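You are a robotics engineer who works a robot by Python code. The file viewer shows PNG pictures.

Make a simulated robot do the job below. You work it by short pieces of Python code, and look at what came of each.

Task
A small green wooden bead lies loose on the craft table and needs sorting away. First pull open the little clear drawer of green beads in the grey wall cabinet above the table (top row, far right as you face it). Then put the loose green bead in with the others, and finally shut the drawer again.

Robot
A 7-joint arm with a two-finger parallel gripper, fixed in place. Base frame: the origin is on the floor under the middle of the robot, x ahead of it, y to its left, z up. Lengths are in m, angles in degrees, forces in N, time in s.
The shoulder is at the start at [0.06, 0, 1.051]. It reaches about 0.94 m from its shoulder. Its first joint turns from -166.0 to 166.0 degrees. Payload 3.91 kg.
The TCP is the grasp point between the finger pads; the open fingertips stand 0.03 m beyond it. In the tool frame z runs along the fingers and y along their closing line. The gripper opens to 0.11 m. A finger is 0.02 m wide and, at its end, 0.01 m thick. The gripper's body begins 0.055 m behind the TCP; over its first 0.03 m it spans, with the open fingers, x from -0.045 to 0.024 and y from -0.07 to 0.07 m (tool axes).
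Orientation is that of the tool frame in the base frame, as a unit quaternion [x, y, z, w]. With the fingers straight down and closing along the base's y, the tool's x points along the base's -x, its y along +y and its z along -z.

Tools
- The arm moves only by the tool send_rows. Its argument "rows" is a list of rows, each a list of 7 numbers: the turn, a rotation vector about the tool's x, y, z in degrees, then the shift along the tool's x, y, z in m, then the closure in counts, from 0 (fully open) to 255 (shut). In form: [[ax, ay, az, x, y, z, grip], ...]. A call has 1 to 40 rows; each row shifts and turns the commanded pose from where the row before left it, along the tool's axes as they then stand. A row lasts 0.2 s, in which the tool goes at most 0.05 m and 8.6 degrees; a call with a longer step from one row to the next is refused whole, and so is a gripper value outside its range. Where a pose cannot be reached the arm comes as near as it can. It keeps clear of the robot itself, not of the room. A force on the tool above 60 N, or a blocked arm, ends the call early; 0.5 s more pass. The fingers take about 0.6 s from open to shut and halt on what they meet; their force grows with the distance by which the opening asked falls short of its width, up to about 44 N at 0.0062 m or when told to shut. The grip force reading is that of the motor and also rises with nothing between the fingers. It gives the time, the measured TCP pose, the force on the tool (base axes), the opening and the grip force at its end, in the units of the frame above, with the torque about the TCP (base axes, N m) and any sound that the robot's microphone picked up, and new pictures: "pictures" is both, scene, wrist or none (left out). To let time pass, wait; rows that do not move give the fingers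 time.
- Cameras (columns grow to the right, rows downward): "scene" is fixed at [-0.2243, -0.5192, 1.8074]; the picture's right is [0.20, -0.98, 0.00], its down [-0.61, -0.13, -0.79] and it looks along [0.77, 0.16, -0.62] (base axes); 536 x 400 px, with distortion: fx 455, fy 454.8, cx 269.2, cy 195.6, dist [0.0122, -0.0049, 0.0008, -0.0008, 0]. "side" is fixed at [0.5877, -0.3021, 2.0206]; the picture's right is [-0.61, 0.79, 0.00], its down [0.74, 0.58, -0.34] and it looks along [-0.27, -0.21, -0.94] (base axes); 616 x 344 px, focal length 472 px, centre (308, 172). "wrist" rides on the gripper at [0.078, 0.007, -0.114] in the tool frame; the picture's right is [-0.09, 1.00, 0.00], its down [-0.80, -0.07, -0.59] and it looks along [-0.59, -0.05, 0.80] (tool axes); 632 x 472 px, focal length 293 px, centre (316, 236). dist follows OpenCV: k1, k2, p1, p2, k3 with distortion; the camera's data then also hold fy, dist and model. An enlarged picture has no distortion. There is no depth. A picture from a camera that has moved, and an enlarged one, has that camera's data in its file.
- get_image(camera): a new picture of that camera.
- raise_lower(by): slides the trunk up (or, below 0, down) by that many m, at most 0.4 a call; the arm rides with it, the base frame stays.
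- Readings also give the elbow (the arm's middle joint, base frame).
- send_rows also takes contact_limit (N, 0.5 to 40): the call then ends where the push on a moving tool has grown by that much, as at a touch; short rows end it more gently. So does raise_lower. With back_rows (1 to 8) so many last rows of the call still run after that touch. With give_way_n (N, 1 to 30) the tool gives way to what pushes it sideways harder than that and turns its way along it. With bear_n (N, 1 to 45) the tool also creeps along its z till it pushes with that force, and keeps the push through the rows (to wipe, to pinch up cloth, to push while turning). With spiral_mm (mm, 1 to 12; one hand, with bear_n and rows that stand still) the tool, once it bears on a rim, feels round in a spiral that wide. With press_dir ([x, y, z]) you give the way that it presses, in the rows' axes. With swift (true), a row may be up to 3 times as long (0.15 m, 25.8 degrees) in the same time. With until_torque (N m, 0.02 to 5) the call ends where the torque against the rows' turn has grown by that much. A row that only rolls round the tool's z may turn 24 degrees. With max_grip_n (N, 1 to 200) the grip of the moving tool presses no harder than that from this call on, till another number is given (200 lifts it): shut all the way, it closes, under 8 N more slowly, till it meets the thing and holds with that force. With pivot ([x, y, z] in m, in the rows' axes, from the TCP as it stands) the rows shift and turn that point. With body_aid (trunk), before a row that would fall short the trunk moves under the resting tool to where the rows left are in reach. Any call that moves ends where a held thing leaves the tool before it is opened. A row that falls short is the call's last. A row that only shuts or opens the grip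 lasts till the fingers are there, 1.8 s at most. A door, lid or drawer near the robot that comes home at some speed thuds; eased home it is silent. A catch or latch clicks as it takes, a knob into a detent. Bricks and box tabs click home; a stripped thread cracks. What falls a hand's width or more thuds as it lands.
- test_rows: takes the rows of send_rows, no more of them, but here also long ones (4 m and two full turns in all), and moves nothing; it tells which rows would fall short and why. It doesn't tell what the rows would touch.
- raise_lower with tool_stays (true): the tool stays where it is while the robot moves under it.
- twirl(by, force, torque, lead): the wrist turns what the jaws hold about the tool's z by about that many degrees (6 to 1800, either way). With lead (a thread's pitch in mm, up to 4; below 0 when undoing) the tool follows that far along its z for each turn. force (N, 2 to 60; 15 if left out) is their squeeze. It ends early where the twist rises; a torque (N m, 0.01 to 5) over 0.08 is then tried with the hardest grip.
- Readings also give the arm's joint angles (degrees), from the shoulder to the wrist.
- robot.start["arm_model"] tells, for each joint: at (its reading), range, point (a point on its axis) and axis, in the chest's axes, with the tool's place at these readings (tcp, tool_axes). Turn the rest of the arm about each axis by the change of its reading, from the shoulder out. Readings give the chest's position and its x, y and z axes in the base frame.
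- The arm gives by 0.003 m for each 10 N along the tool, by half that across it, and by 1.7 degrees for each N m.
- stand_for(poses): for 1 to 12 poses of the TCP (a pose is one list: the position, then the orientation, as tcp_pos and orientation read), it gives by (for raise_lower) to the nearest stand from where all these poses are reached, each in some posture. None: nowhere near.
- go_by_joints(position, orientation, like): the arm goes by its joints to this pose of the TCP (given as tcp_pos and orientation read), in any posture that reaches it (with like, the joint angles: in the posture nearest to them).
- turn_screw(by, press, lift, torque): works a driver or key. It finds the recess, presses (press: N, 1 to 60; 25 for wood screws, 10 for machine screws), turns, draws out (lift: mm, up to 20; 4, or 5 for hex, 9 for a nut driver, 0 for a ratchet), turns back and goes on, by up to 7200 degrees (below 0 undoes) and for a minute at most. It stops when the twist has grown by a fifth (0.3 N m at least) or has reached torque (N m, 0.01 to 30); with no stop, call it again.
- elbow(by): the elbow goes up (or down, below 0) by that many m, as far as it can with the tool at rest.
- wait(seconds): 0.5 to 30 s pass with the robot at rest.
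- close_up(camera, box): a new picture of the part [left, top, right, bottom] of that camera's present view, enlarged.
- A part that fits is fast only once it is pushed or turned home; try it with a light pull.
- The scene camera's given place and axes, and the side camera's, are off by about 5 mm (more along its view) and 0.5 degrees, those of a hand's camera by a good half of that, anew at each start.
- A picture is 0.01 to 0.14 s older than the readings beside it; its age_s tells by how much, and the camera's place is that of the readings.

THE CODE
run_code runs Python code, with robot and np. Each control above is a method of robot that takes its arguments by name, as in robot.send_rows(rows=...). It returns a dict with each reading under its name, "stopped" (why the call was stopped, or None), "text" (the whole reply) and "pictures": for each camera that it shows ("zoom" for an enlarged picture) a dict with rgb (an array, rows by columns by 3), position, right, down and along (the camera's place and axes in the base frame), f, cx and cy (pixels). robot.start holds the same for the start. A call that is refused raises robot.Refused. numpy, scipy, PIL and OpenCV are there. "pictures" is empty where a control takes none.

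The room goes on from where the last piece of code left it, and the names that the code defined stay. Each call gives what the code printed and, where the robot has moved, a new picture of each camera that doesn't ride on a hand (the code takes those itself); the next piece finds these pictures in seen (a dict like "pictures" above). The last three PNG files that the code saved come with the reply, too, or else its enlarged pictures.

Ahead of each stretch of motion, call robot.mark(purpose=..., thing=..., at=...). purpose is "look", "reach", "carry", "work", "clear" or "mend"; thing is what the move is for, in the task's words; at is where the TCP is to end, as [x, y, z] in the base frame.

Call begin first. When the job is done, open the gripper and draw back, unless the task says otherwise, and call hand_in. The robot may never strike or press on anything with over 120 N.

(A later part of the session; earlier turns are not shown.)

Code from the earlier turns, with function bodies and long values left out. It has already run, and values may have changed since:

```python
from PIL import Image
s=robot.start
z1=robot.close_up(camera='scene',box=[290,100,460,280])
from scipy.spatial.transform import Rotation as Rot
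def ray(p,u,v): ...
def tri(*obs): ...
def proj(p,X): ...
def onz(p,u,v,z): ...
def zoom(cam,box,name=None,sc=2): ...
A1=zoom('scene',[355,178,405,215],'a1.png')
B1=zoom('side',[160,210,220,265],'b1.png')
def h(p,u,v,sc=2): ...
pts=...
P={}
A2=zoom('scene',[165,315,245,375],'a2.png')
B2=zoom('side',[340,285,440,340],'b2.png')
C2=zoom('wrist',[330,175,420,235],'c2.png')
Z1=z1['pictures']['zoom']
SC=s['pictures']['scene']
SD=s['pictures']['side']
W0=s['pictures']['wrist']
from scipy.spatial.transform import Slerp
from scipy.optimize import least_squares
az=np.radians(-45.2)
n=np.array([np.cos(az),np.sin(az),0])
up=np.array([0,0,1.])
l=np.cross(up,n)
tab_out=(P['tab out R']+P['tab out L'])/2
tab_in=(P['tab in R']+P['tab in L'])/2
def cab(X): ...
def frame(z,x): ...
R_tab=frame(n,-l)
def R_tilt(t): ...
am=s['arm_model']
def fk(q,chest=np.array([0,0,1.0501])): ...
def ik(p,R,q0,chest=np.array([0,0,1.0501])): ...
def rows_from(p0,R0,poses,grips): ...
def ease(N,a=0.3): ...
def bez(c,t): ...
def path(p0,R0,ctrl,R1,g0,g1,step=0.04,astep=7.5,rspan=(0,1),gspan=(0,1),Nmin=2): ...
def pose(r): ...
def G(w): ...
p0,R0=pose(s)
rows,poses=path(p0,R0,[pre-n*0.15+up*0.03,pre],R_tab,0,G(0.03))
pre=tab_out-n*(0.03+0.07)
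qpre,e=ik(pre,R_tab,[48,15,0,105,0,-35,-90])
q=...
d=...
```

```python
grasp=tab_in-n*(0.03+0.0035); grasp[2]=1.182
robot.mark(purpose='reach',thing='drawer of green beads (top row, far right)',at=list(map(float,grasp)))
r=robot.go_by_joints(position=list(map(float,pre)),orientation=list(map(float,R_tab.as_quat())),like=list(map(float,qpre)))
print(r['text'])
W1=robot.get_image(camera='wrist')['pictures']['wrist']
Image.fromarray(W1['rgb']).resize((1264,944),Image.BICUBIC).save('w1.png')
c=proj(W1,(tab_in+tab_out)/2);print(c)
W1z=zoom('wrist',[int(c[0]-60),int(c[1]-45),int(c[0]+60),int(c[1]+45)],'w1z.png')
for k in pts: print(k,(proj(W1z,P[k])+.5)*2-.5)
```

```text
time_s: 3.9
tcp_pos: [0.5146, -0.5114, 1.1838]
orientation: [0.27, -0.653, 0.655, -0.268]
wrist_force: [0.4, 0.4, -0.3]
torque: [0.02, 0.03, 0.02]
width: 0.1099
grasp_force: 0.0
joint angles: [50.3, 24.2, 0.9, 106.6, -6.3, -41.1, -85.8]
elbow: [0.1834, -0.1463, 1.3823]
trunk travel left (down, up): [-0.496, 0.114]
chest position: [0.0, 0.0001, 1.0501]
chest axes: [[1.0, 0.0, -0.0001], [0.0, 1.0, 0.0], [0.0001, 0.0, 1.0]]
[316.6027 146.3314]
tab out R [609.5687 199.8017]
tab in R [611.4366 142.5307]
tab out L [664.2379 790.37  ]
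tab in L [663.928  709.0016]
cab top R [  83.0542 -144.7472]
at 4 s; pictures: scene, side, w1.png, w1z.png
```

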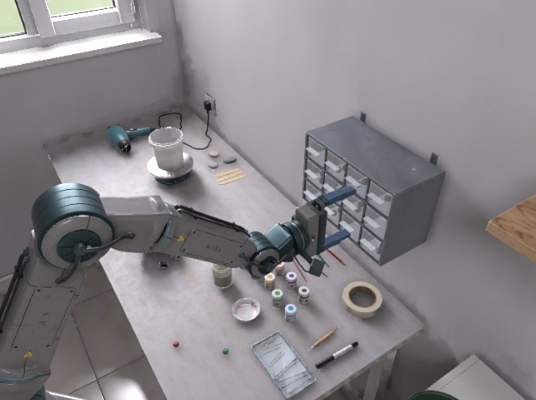

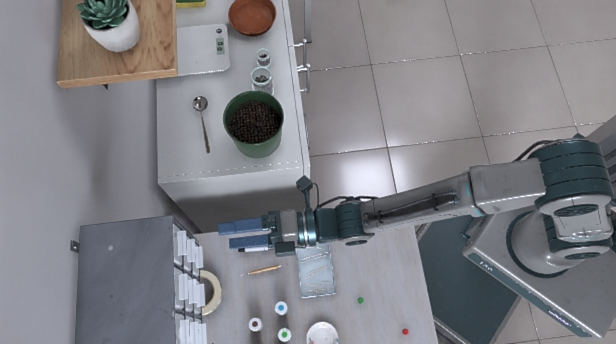

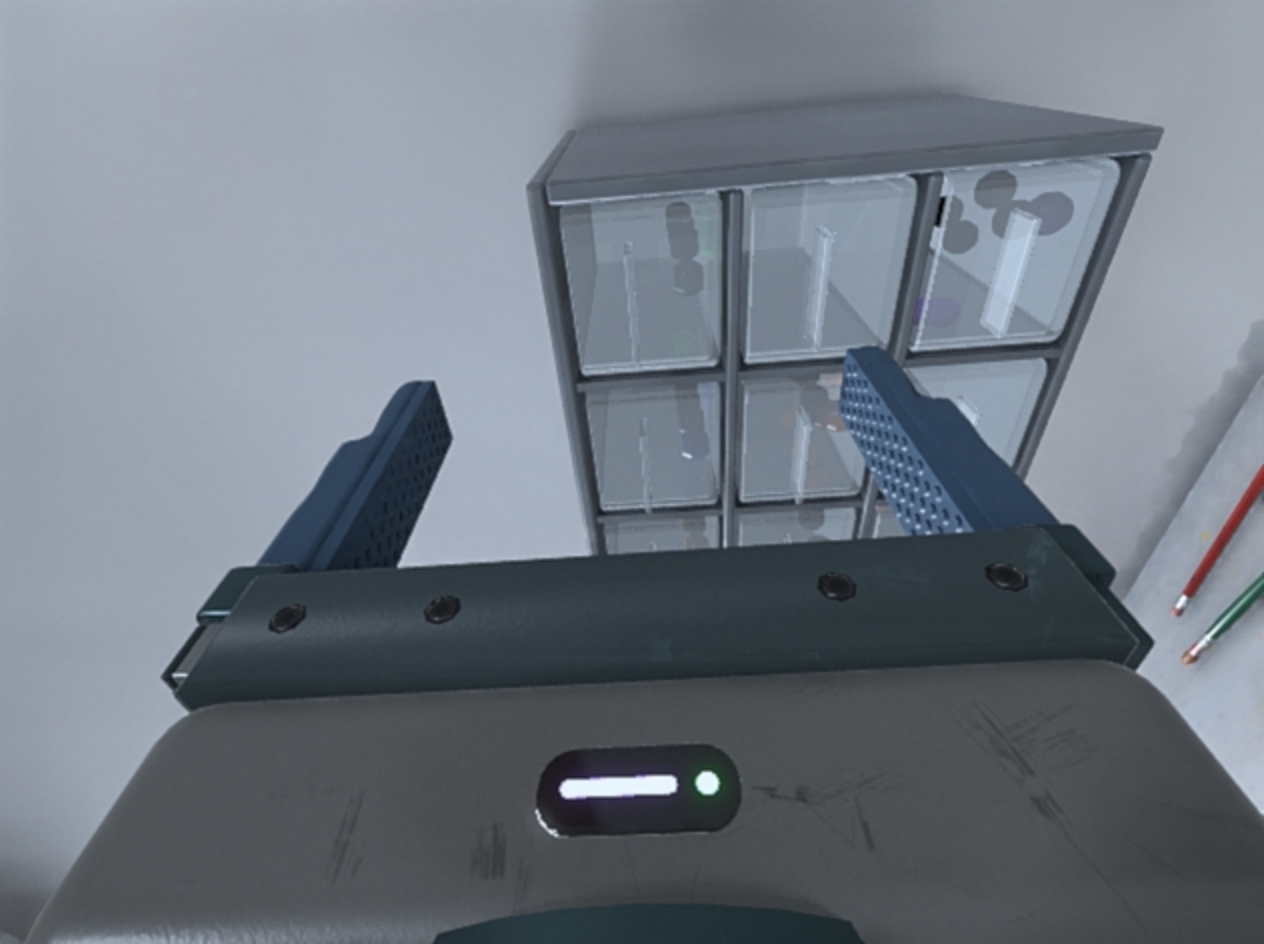

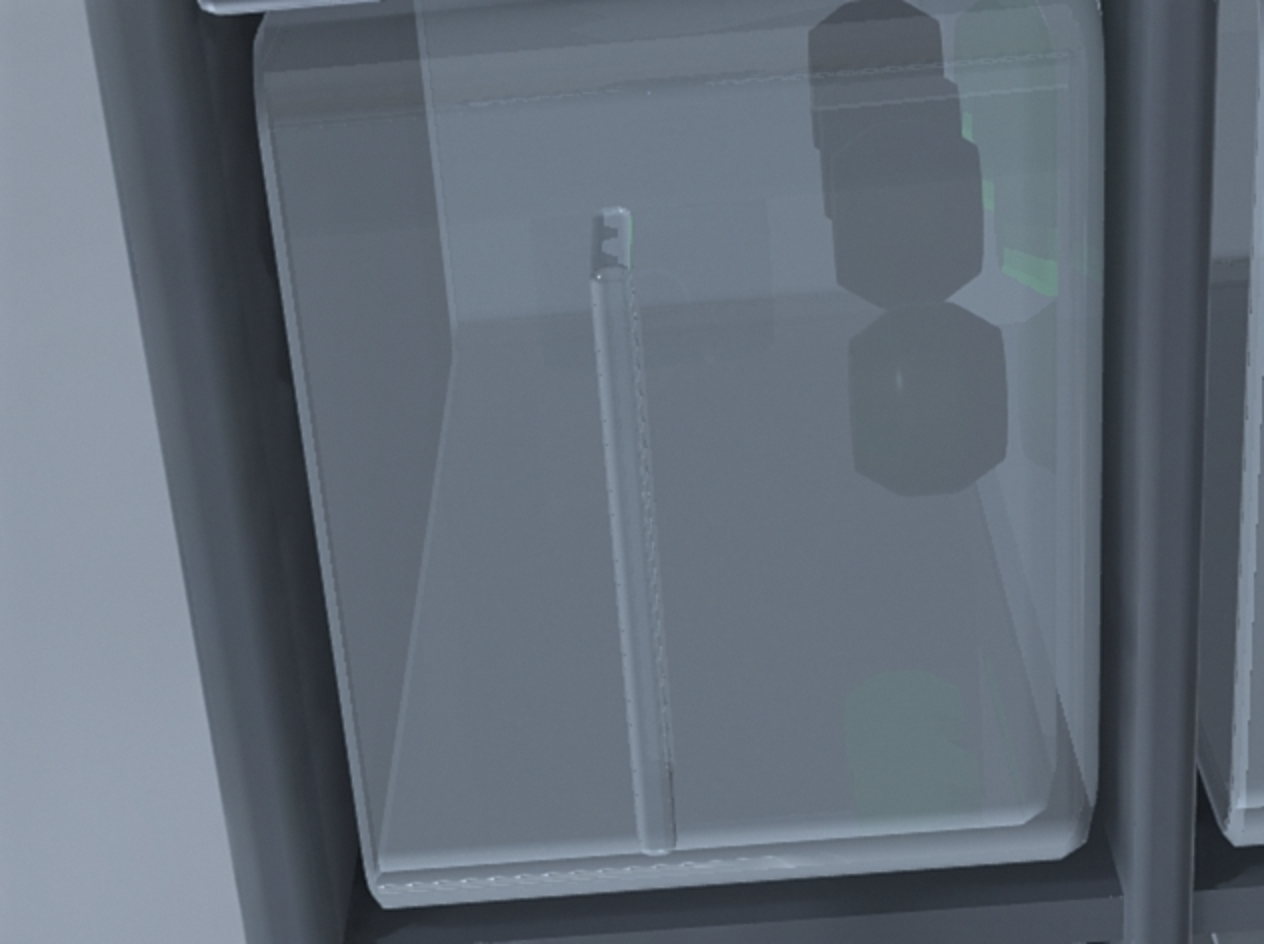

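```python
p1,R1=pose(r)
A6=zoom('scene',[325,175,385,245],'a6.png')
B6=zoom('side',[170,215,260,262],'b6.png')
C6=zoom('wrist',[190,150,450,250],'c6.png')
tips={(sx,sy):p1+R1.apply([sx*0.01,sy*0.055,0.03]) for sx in(1,-1) for sy in (1,-1)}
for k,X in tips.items(): print(k,X,[(proj(c,X)+.5)*2-.5 for c in (A6,B6,C6)])
```

```text
(1, 1) [ 0.5285 -0.54    1.1289] [array([468.7341, 648.1686]), array([805.6487, 336.8976]), array([1114.5714,  321.9011])]
(1, -1) [ 0.5287 -0.5396  1.2389] [array([532.6909, 198.1852]), array([667.3241, 150.7283]), array([106.1348, 402.9819])]
(-1, 1) [ 0.5427 -0.5259  1.1288] [array([401.4876, 590.0533]), array([814.7944, 478.1256]), array([1093.5512,  484.947 ])]
(-1, -1) [ 0.5429 -0.5255  1.2388] [array([459.6963, 142.2156]), array([676.4817, 308.7759]), array([156.1616, 554.8133])]
at 4 s; pictures: a6.png, b6.png, c6.png
```

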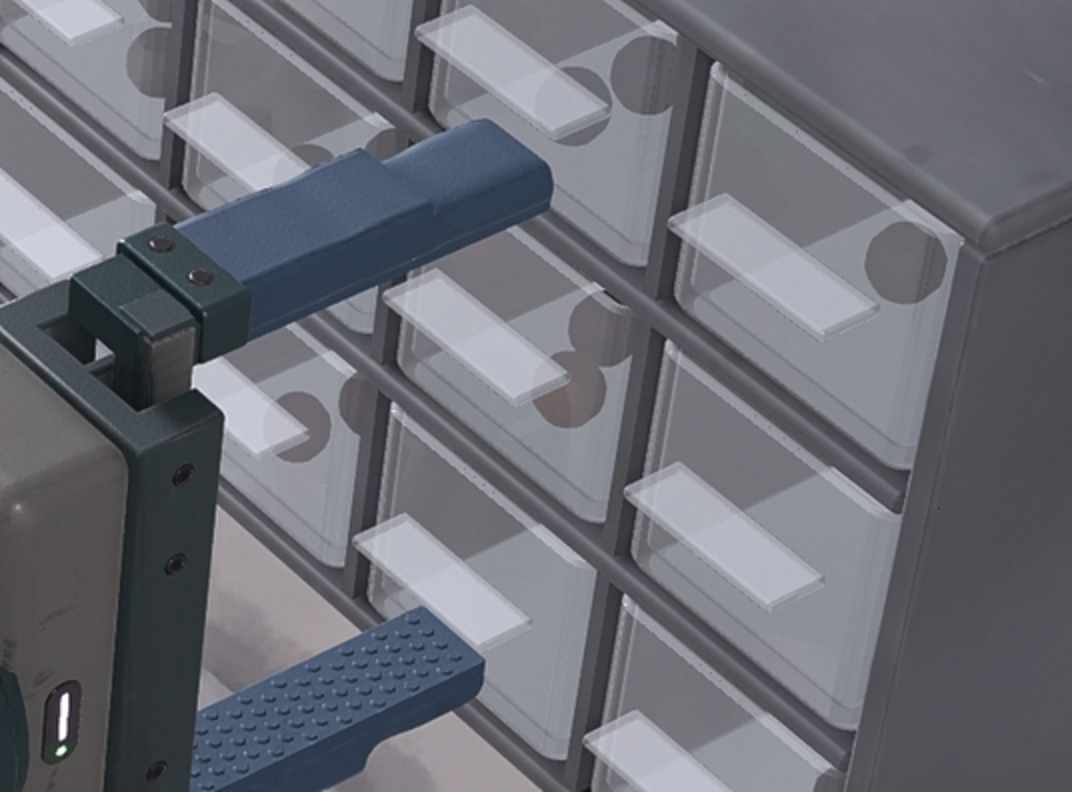

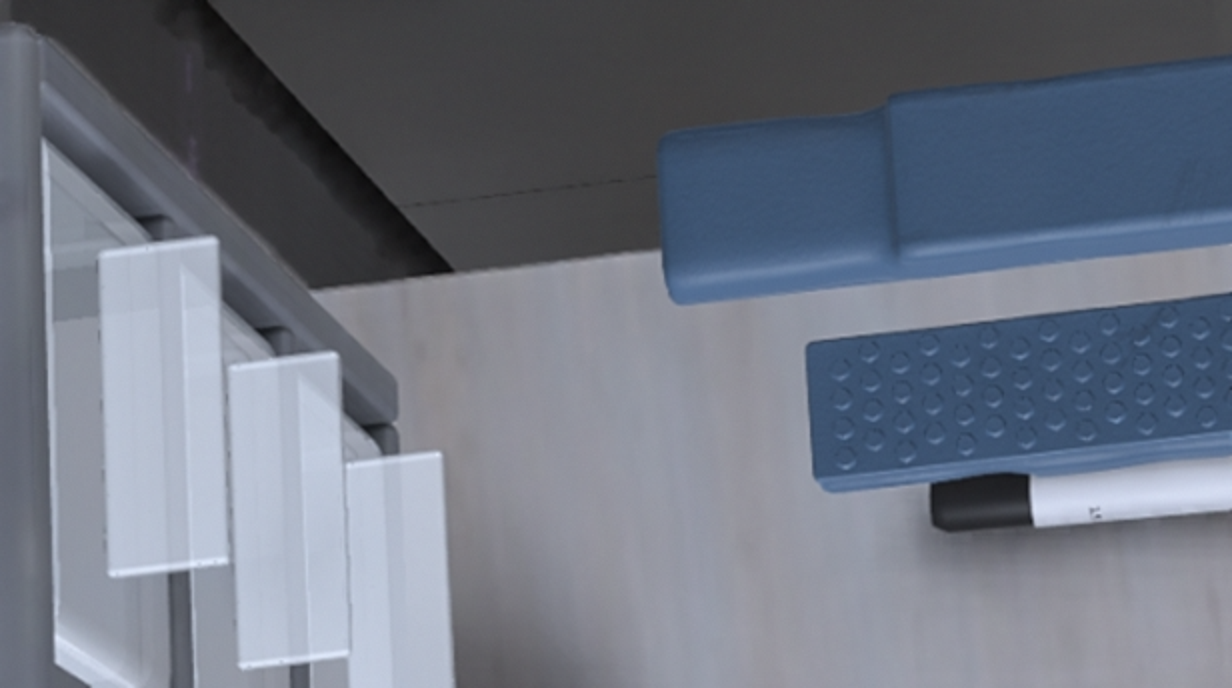

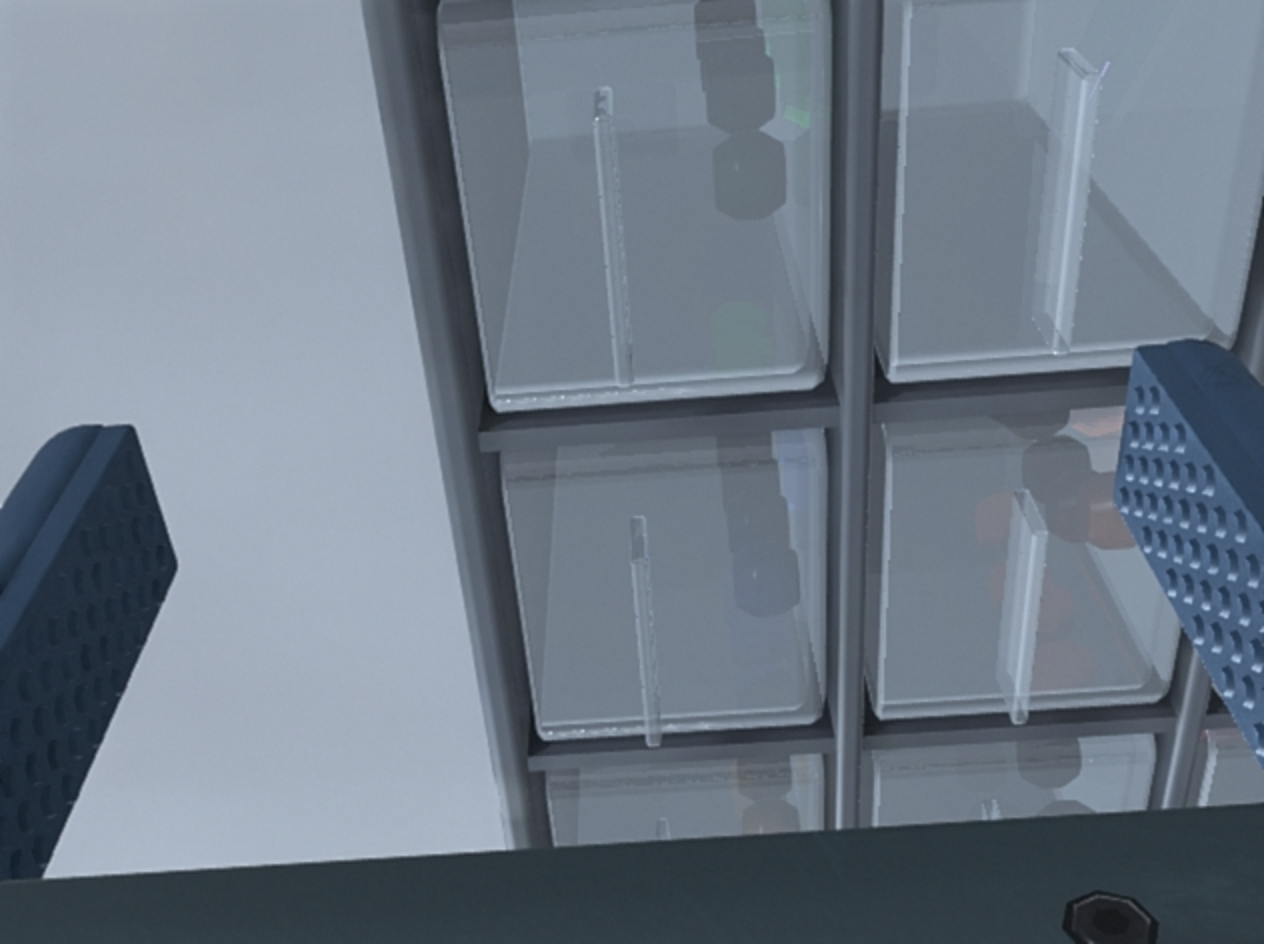

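```python
Rs0=Rot.from_quat(s['orientation'])
def corr(p,cam,x):
    i={'scene':0,'side':6,'wrist':12}[cam];M=np.c_[p['right'],p['down'],p['along']]
    M2=M@Rot.from_rotvec(np.radians(x[i+3:i+6])).as_matrix()
    q=dict(p);q['position']=p['position']+M@(x[i:i+3]/1000);q['right'],q['down'],q['along']=M2.T;return q
OBS=[]
def ob(name,cam,p,u,v,sig=0.4,sc=2): OBS.append((name,cam,)+h(p,u,v,sc)+(sig,))
KN={}
for sx in (1,-1):
    for sy in (1,-1): KN[('t1',sx,sy)]=p1+R1.apply([sx*0.0093,sy*0.0552,0.03])
ob(('t1',1,1),'scene',A6,484,659);ob(('t1',-1,1),'scene',A6,419,606);ob(('t1',1,-1),'scene',A6,549,209)
ob(('t1',1,1),'side',B6,807,343);ob(('t1',-1,1),'side',B6,815,474);ob(('t1',-1,-1),'side',B6,677,305)
ob(('t1',1,1),'wrist',C6,1136,347);ob(('t1',-1,1),'wrist',C6,1114,498);ob(('t1',1,-1),'wrist',C6,133,426);ob(('t1',-1,-1),'wrist',C6,177,567)
for k,(a,b) in pts.items(): ob(k,'scene',A1,*a);ob(k,'side',B1,*b)
ob('tab out R','wrist',W1z,597,277);ob('tab in R','wrist',W1z,599,210);ob('tab out L','wrist',W1z,643,853)
for k,(a,b,c) in {'green top':((803,458),(255,192),(306,534)),'green mid':((805,477),(256,197),(304,519)),'red top':((149,366),(808,580),(946,458)),'red mid':((153,385),(806,582),(940,443))}.items():
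    ob(k,'scene',A2,*a);ob(k,'side',B2,*b);ob(k,'wrist',C2,*c,sig=1)
ob('tab2 out R','scene',A6,770,606);ob('tab2 out R','side',B6,336,352);ob('tab2 out R','wrist',C6,1083,78)
ob('tab2 out L','scene',A6,625,493);ob('tab2 out L','side',B6,348,653);ob('tab2 out L','wrist',C6,1052,352)
def BA():
    names=[k for k in dict.fromkeys(o[0] for o in OBS) if k not in KN]
    X0=[tri(*[o[2:5] for o in OBS if o[0]==k])[0]*1000 for k in names]
    pri=np.array([4,4,7,.4,.4,.4]*2+[2.5,2.5,4,.25,.25,.25])
    def f(x):
        X=dict(KN);X.update({k:x[18+3*i:21+3*i]/1000 for i,k in enumerate(names)})
        res=[x[:18]/pri]
        for k,cam,p,u,v,sig in OBS:
            q=corr(p,cam,x);dep=(X[k]-q['position'])@q['along']
            res.append((proj(q,X[k])-[u,v])/p['f']*dep*1000/sig)
        return np.concatenate(res)
    o=least_squares(f,np.r_[np.zeros(18),np.ravel(X0)])
    print(o.x[:18].reshape(3,6));print('rms',np.sqrt(np.mean(o.fun[18:]**2)),np.abs(o.fun[18:]).max())
    return o.x[:18],{k:o.x[18+3*i:21+3*i]/1000 for i,k in enumerate(names)}
CX,Q=BA()
for k in Q: print(k,Q[k],cab(Q[k]))
```

```text
[[ 1.8631  1.2042 -6.4309  0.1993 -0.3758 -0.2261]
 [ 1.0273  1.103   3.7772  0.0826 -0.1468 -0.1717]
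 [-2.5292 -2.9739 -1.9239 -0.3992  0.0324 -0.0073]]
rms 0.508230635900893 1.9354405616136219
tab out R [ 0.5701 -0.5941  1.187 ] [-0.0172 -0.0194  1.187 ]
tab in R [ 0.5808 -0.6049  1.187 ] [-0.0021 -0.0194  1.187 ]
tab out L [ 0.6    -0.564   1.1872] [-0.0175  0.023   1.1872]
tab in L [ 0.6107 -0.5746  1.1874] [-0.0024  0.0231  1.1874]
cab top R [ 0.5661 -0.6199  1.2208] [-0.0018 -0.0404  1.2208]
green top [ 0.4177 -0.2639  0.7653] [-0.3589  0.1051  0.7653]
green mid [ 0.4177 -0.2634  0.7588] [-0.3593  0.1054  0.7588]
red top [ 0.4104 -0.1301  0.7649] [-0.459   0.1942  0.7649]
red mid [ 0.4103 -0.1297  0.7587] [-0.4594  0.1944  0.7587]
tab2 out R [ 0.5702 -0.5943  1.1173] [-0.0171 -0.0195  1.1173]
tab2 out L [ 0.6    -0.5643  1.1171] [-0.0173  0.0228  1.1171]
at 4 s; pictures: none, as the robot has not moved
```

```python
tab_out=(Q['tab out R']+Q['tab out L'])/2; tab_in=(Q['tab in R']+Q['tab in L'])/2
az=np.radians(-45.0)
n=np.array([np.cos(az),np.sin(az),0]);l=np.cross(up,n);R_tab=frame(n,-l)
grasp=tab_in-n*(0.03+0.003); grasp[2]=1.1862
rows,poses=path(p1,R1,[grasp-n*0.04,grasp],R_tab,G(0.07),G(0.02),step=0.018,gspan=(0,0.35))
print(len(rows))
robot.mark(purpose='reach',thing='drawer of green beads (top row, far right)',at=list(map(float,grasp)))
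r=robot.send_rows(rows=rows);print(r['text']);print(cab(r['tcp_pos']))
C7=zoom('wrist',[260,140,390,250],'c7.png')
B7=zoom('side',[160,210,220,265],'b7.png')
```

```text
6
time_s: 5.6
tcp_pos: [0.5724, -0.5655, 1.1832]
orientation: [-0.27, 0.653, -0.652, 0.274]
wrist_force: [-0.6, 0.3, 0.0]
torque: [-0.02, -0.01, -0.02]
width: 0.0199
grasp_force: 0.0
joint angles: [49.5, 34.2, 0.9, 89.0, -7.3, -33.5, -84.1]
elbow: [0.2203, -0.1856, 1.3412]
joints allow a turn about the tool's z of: [360.0, -230.0]
trunk travel left (down, up): [-0.496, 0.114]
chest position: [-0.0001, 0.0002, 1.0501]
chest axes: [[1.0, 0.0, 0.0], [0.0, 1.0, -0.0001], [0.0, 0.0001, 1.0]]
[-0.0337  0.0006  1.1832]
at 6 s; pictures: scene, side, c7.png, b7.png
```

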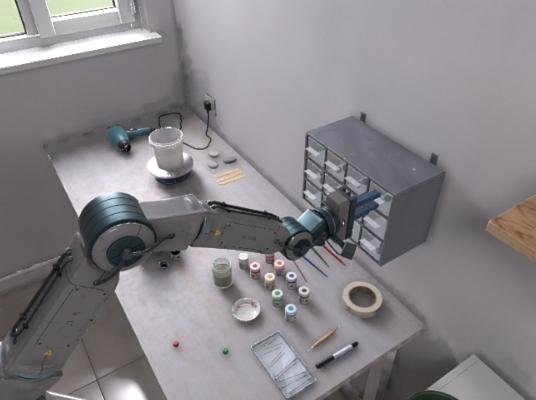

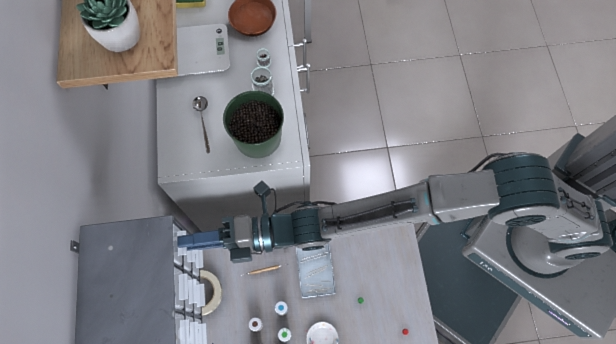

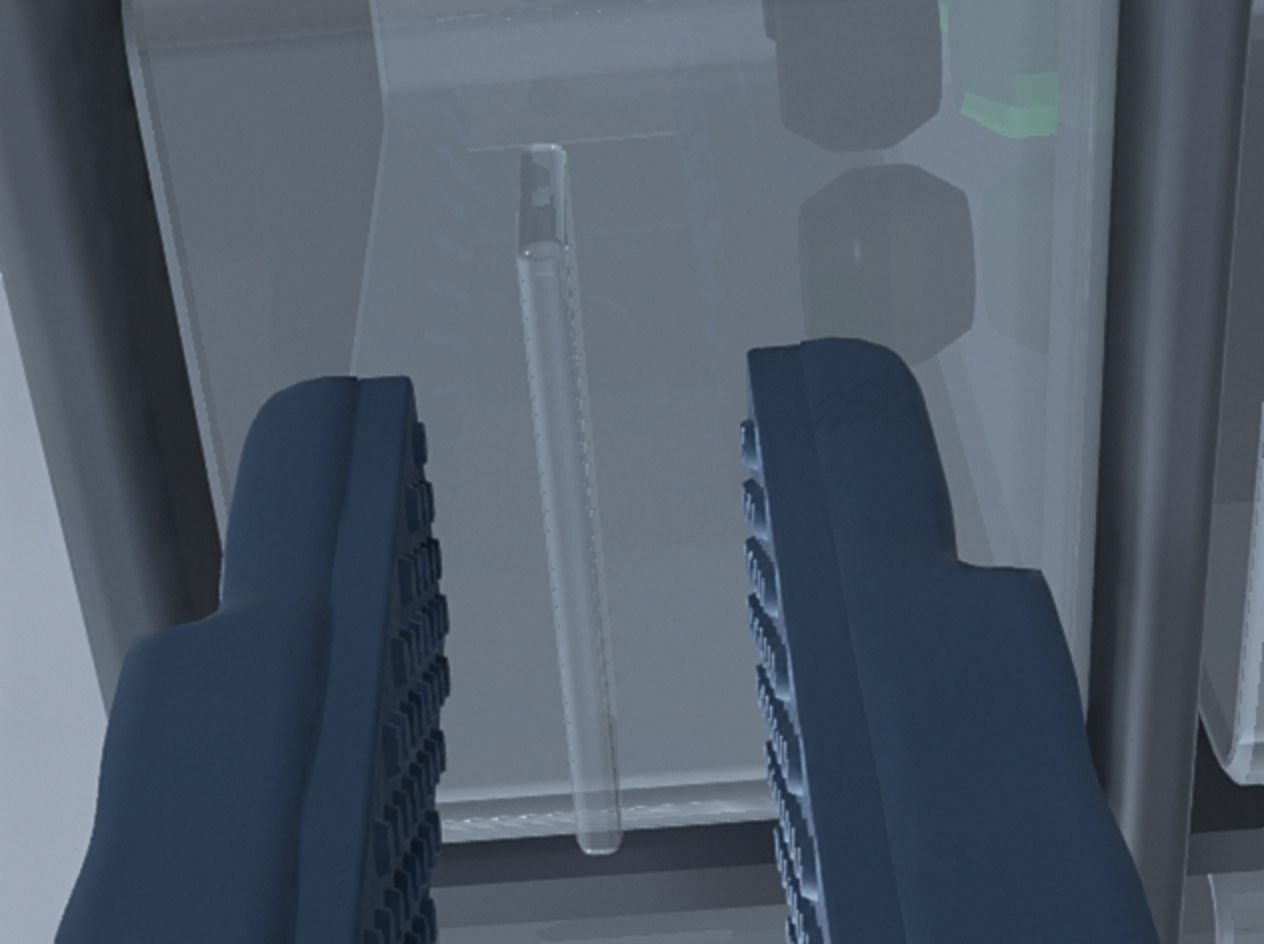

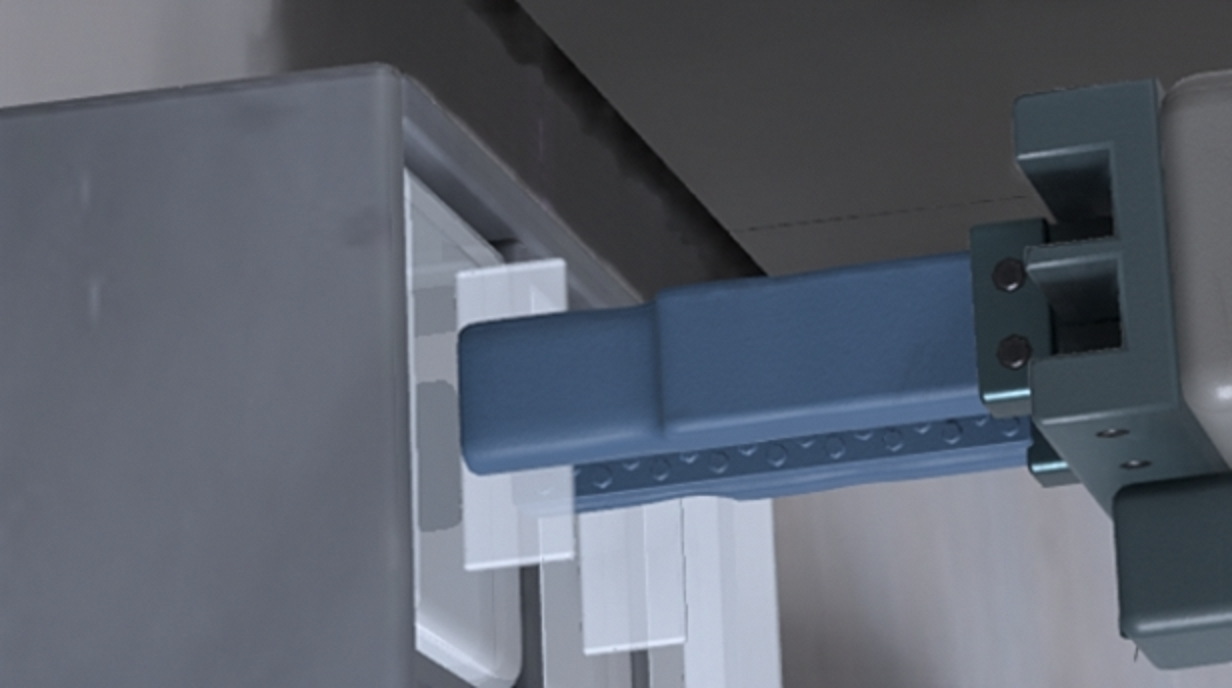

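```python
robot.mark(purpose='reach',thing='drawer of green beads (top row, far right)',at=[0.5724,-0.5655,1.1848])
r=robot.send_rows(rows=[[0,0,0,0,-0.0016,0,int(G(0.013))],[0,0,0,0,0,0,255]],max_grip_n=20);print(r['text'])
C8=zoom('wrist',[260,140,390,250],'c8.png',sc=1)
```

```text
time_s: 6.6
tcp_pos: [0.5716, -0.5657, 1.185]
orientation: [-0.271, 0.654, -0.652, 0.273]
wrist_force: [-0.3, 1.8, 0.8]
torque: [0.0, 0.1, -0.04]
width: 0.0027
grasp_force: 18.1
joint angles: [49.5, 34.2, 0.9, 88.9, -7.4, -33.2, -84.1]
elbow: [0.2193, -0.1893, 1.3455]
joints allow a turn about the tool's z of: [360.0, -230.0]
trunk travel left (down, up): [-0.496, 0.114]
chest position: [0.0, 0.0002, 1.0501]
chest axes: [[1.0, 0.0001, -0.0001], [-0.0001, 1.0, 0.0], [0.0001, 0.0, 1.0]]
at 7 s; pictures: scene, side, c8.png
```

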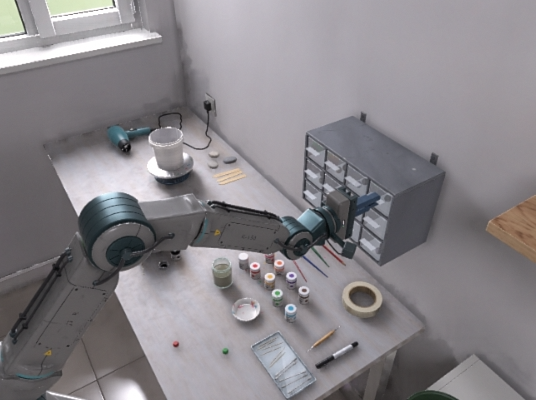

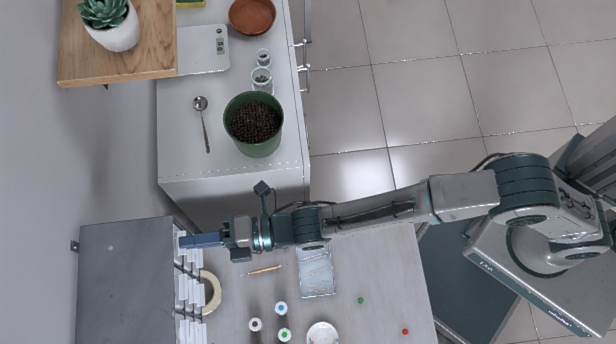

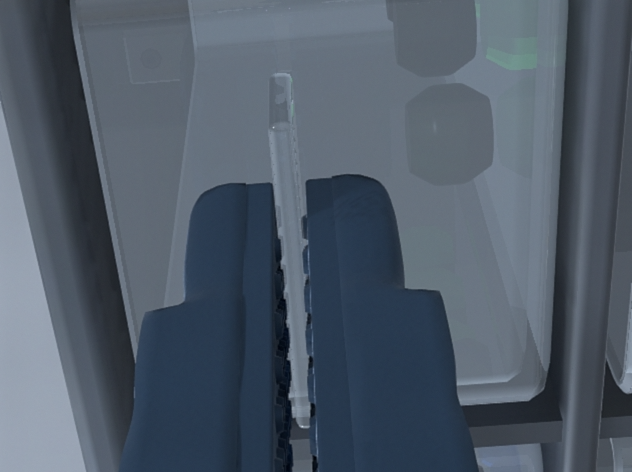

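```python
pg,Rg=pose(r)
D=0.085
robot.mark(purpose='work',thing='drawer of green beads: pull open',at=list(map(float,pg-n*D)))
ds=np.diff(np.r_[0,ease(20,0.12)])*D
r=robot.send_rows(rows=[[0,0,0,0,0,-float(d),255] for d in ds],contact_limit=14);print(r['text']);print(cab(r['tcp_pos'])-cab(pg))
A9=zoom('scene',[320,165,410,245],'a9.png')
B9=zoom('side',[160,205,260,275],'b9.png')
W9=robot.get_image(camera='wrist')['pictures']['wrist']
Image.fromarray(W9['rgb']).resize((1264,944),Image.BICUBIC).save('w9.png')
```

```text
time_s: 11.1
tcp_pos: [0.5136, -0.5048, 1.1843]
orientation: [-0.272, 0.653, -0.652, 0.273]
wrist_force: [0.6, 1.4, -1.3]
torque: [0.07, 0.13, 0.09]
width: 0.0027
grasp_force: 18.4
joint angles: [49.4, 23.2, -0.3, 107.6, -7.6, -41.0, -84.0]
elbow: [0.1797, -0.1395, 1.3869]
joints allow a turn about the tool's z of: [360.0, -230.0]
trunk travel left (down, up): [-0.496, 0.114]
chest position: [0.0004, -0.0, 1.0501]
chest axes: [[1.0, 0.0001, -0.0005], [-0.0001, 1.0, 0.0002], [0.0005, -0.0002, 1.0]]
[-0.0841  0.0021 -0.0007]
at 11 s; pictures: scene, side, a9.png, b9.png, w9.png
```

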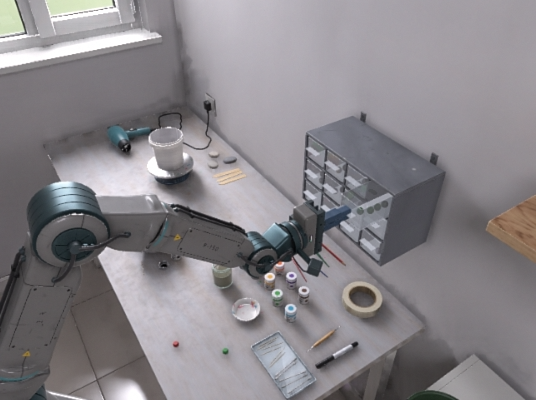

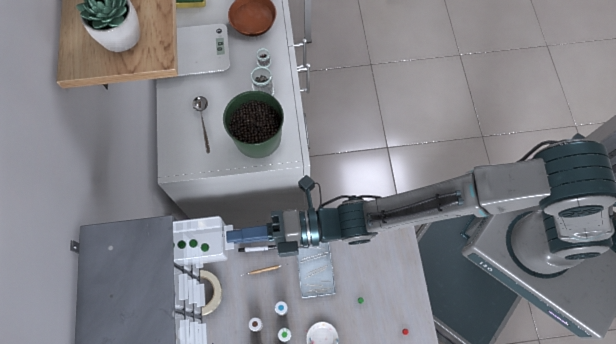

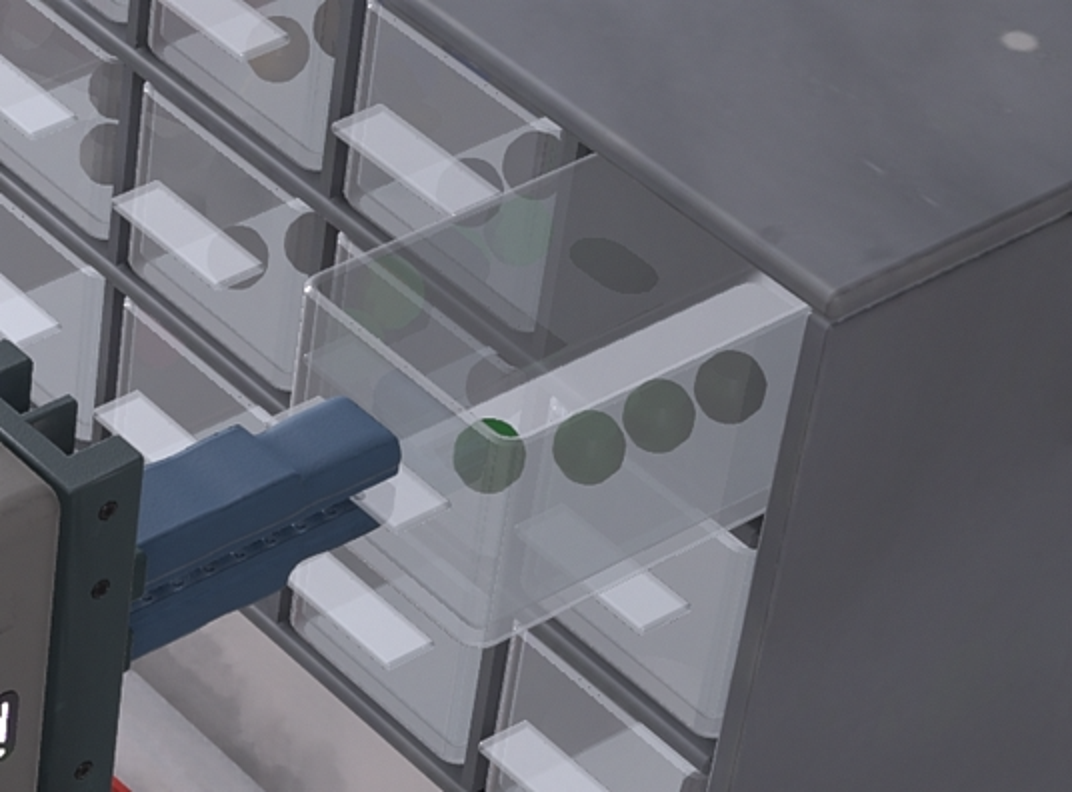

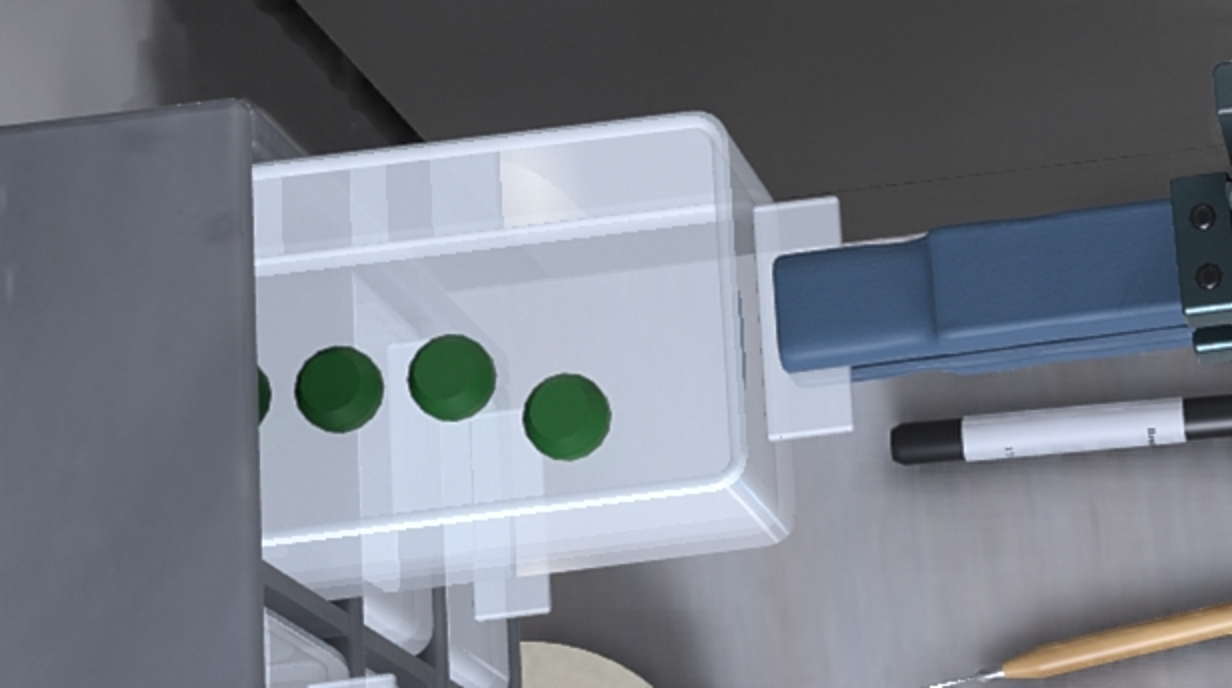

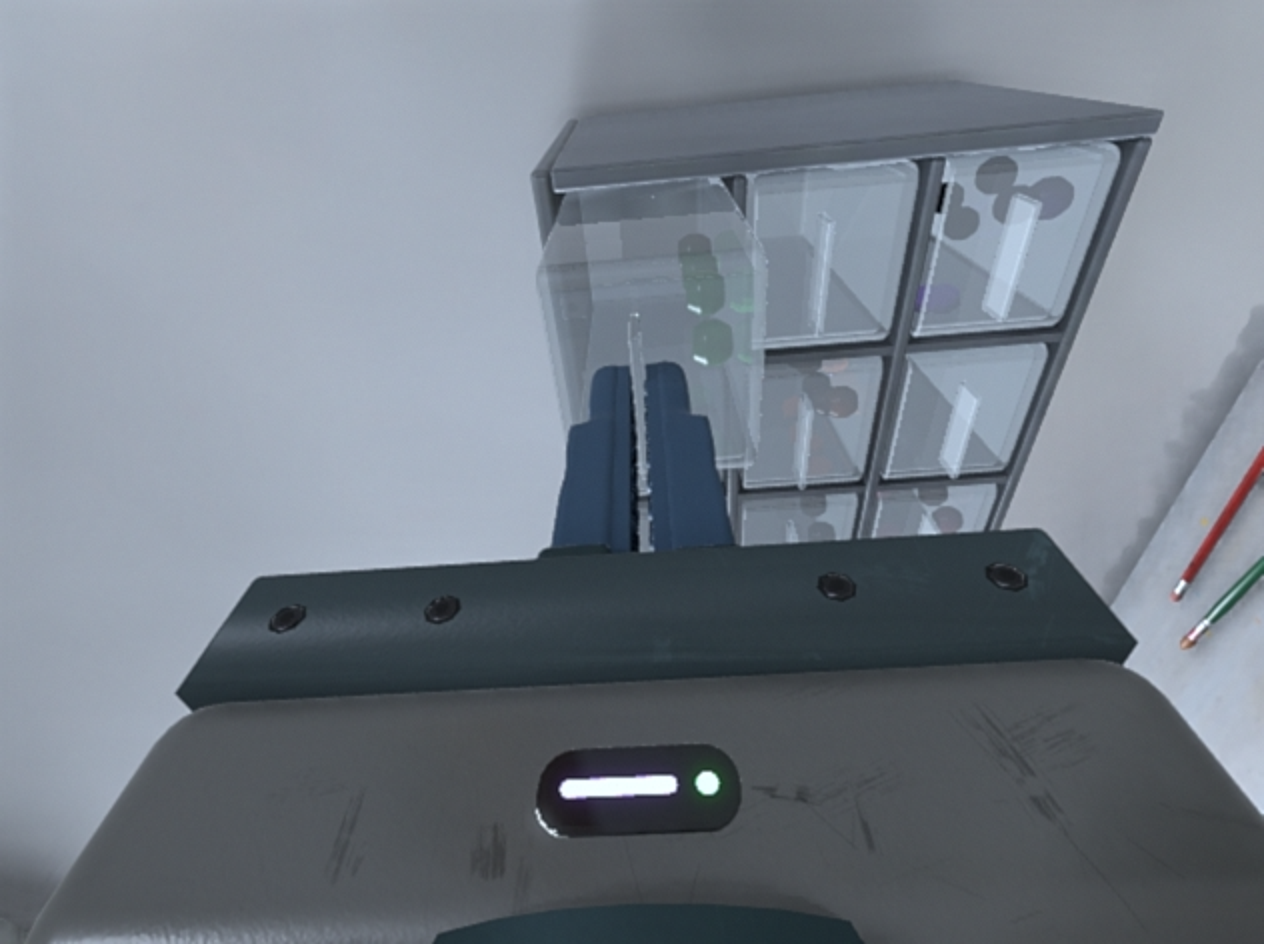

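```python
po,Ro=pose(r);qo=np.array(r['joint angles'])
cA=lambda p:corr(p,'scene',CX);cB=lambda p:corr(p,'side',CX);cW=lambda p:corr(p,'wrist',CX)
for k,(a,b) in {'b1':((489,455),(567,417)),'b2':((589,447),(452,378)),'b3':((659,416),(340,389)),'rim front R':((505,443),(722,108)),'rim front L':((298,284),(746,487)),'tab out R':((395,528),(838,197))}.items():
    X,e=tri(h(cA(A9),*a),h(cB(B9),*b));print(k,cab(X),e)
bead=Q['green mid'].copy()
back=po-n*0.04
qb,_=ik(back,Ro,qo)
for tilt in (0,15):
    Rb=R_tilt(tilt);zb=Rb.apply([0,0,1])
    preb=bead-zb*(0.03+0.07)
    qq,e=ik(preb,Rb,[38,30,0,110,0,30,0]);print(qq,e,ik(bead-zb*0.025,Rb,qq))
    for t in np.linspace(0,1,11):
        q=qb*(1-t)+qq*t;p,R,js=fk(q);print(p,cab(p+R.apply([0,0,.03])),'cam',cab(p+R.apply([.11,0,-.114])))
```

```text
b1 [-0.0428  0.0072  1.1616] [0.0, 0.0]
b2 [-0.0219 -0.0027  1.1615] [0.0, 0.0]
b3 [-0.0011 -0.0032  1.1616] [0.0001, 0.0001]
rim front R [-0.0829 -0.0338  1.212 ] [0.0001, 0.0001]
rim front L [-0.0823  0.0338  1.2094] [0.0003, 0.0003]
tab out R [-0.099  -0.0216  1.1873] [0.0, 0.0]
[ 34.9  32.8  -1.8 117.4   2.   29.8   6.9] 0.0 (array([ 35.4,  42.8,  -1.2, 116.6,   2.3,  20.6,   6.6]), np.float64(0.0))
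[ 0.4854 -0.4765  1.1843] [-0.1281  0.0022  1.1842] cam [-0.2714 -0.1086  1.1842]
[ 0.4931 -0.4698  1.1405] [-0.1277  0.0124  1.1358] cam [-0.2722 -0.0969  1.1395]
[ 0.4974 -0.4588  1.0973] [-0.1336  0.0234  1.0881] cam [-0.281  -0.0817  1.0973]
[ 0.4982 -0.4436  1.0556] [-0.1456  0.0347  1.042 ] cam [-0.2968 -0.0636  1.0594]
[ 0.4954 -0.4248  1.0162] [-0.1633  0.0462  0.9986] cam [-0.3183 -0.0431  1.0273]
[ 0.4893 -0.4028  0.9796] [-0.1863  0.0576  0.9584] cam [-0.3438 -0.0206  1.002 ]
[ 0.48   -0.378   0.9466] [-0.214   0.0686  0.9224] cam [-0.3713  0.0032  0.984 ]
[ 0.4678 -0.3511  0.9177] [-0.2456  0.079   0.891 ] cam [-0.3989  0.0281  0.9731]
[ 0.453  -0.3226  0.8933] [-0.2805  0.0886  0.8648] cam [-0.4249  0.0535  0.9685]
[ 0.4362 -0.2932  0.8737] [-0.3178  0.0972  0.8441] cam [-0.4478  0.0792  0.9691]
[ 0.4179 -0.2635  0.8592] [-0.3565  0.1049  0.8292] cam [-0.4665  0.1049  0.9732]
[ 28.6  27.9  -6.8 132.1   3.9   5.4   7. ] 0.01 (array([ 31.5,  40.4,  -4. , 127.5,   3.6,  -2.6,   7.1]), np.float64(0.0))
[ 0.4854 -0.4765  1.1843] [-0.1281  0.0022  1.1842] cam [-0.2714 -0.1086  1.1842]
[ 0.4909 -0.4637  1.1424] [-0.1336  0.0153  1.1384] cam [-0.2777 -0.0946  1.1384]
[ 0.4932 -0.4476  1.1013] [-0.144   0.0285  1.0935] cam [-0.291  -0.0775  1.0949]
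[ 0.4924 -0.4287  1.0615] [-0.1593  0.0415  1.05  ] cam [-0.3106 -0.0581  1.0553]
[ 0.4883 -0.4072  1.0235] [-0.1792  0.0539  1.0084] cam [-0.3356 -0.0368  1.0208]
[ 0.4808 -0.3834  0.9877] [-0.2034  0.0656  0.9694] cam [-0.3646 -0.0141  0.9921]
[ 0.4702 -0.3579  0.9546] [-0.2316  0.0762  0.9333] cam [-0.3961  0.0094  0.9698]
[ 0.4565 -0.3309  0.9245] [-0.2633  0.0855  0.9006] cam [-0.4286  0.0334  0.9537]
[ 0.4399 -0.3029  0.8977] [-0.2981  0.0933  0.8717] cam [-0.4606  0.0574  0.9435]
[ 0.4207 -0.2744  0.8746] [-0.3353  0.0996  0.8469] cam [-0.4907  0.0812  0.9383]
[ 0.3992 -0.2456  0.8554] [-0.3746  0.1043  0.8264] cam [-0.5181  0.1045  0.9369]
at 11 s; pictures: none, as the robot has not moved
```

```python
robot.mark(purpose='clear',thing='drawer of green beads',at=list(map(float,back)))
g=int(G(0.038))
rows=[[0,0,0,0,0,0,int(G(0.02))]]+[[0,0,0,0,0,-d,g] for d in (0.008,0.018,0.014)]
r=robot.send_rows(rows=rows);print(r['text'])
assert r['stopped'] is None and cab(r['tcp_pos'])[0]<-0.15
Rb=R_tilt(0);preb=bead+up*(0.03+0.055)
qq,e=ik(preb,Rb,[36,30,0,110,0,30,8]);print(qq)
robot.mark(purpose='reach',thing='loose green bead',at=list(map(float,bead+up*0.025)))
r=robot.go_by_joints(position=list(map(float,preb)),orientation=list(map(float,Rb.as_quat())),like=list(map(float,qq)))
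print(r['text'])
W=robot.get_image(camera='wrist')['pictures']['wrist']
Image.fromarray(W['rgb']).save('w10.png')
C10=zoom('wrist',[250,120,390,230],'c10.png')
print([(proj(cW(C10),Q[k])+.5)*2-.5 for k in('green top','green mid')])
B10=zoom('side',[160,205,260,275],'b10.png')
```

```text
time_s: 12.6
tcp_pos: [0.4854, -0.4792, 1.1862]
orientation: [-0.271, 0.653, -0.652, 0.272]
wrist_force: [-0.5, 0.0, 0.1]
torque: [-0.02, -0.02, -0.02]
width: 0.0384
grasp_force: 0.1
joint angles: [49.3, 18.3, -0.8, 115.2, -7.7, -43.8, -84.1]
elbow: [0.1654, -0.1183, 1.4007]
joints allow a turn about the tool's z of: [360.0, -230.0]
trunk travel left (down, up): [-0.496, 0.114]
chest position: [0.0001, -0.0, 1.0501]
chest axes: [[1.0, 0.0, -0.0002], [0.0, 1.0, 0.0002], [0.0002, -0.0002, 1.0]]
[ 36.2  34.7  -0.2 117.5   0.3  27.8   8.4]
time_s: 15.0
tcp_pos: [0.4175, -0.2632, 0.844]
orientation: [0.384, 0.923, 0.001, 0.001]
wrist_force: [0.5, -0.6, 0.0]
torque: [0.04, 0.01, 0.01]
width: 0.0384
grasp_force: 0.0
joint angles: [35.6, 34.8, -1.0, 117.6, 1.3, 27.5, 7.6]
elbow: [0.2599, -0.1459, 1.3437]
trunk travel left (down, up): [-0.496, 0.114]
chest position: [-0.0002, -0.0, 1.0506]
chest axes: [[1.0, 0.0, 0.0002], [0.0, 1.0, 0.0001], [-0.0002, -0.0001, 1.0]]
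[array([626.2082, 383.2854]), array([628.6662, 347.1125])]
at 15 s; pictures: scene, side, w10.png, c10.png, b10.png
```

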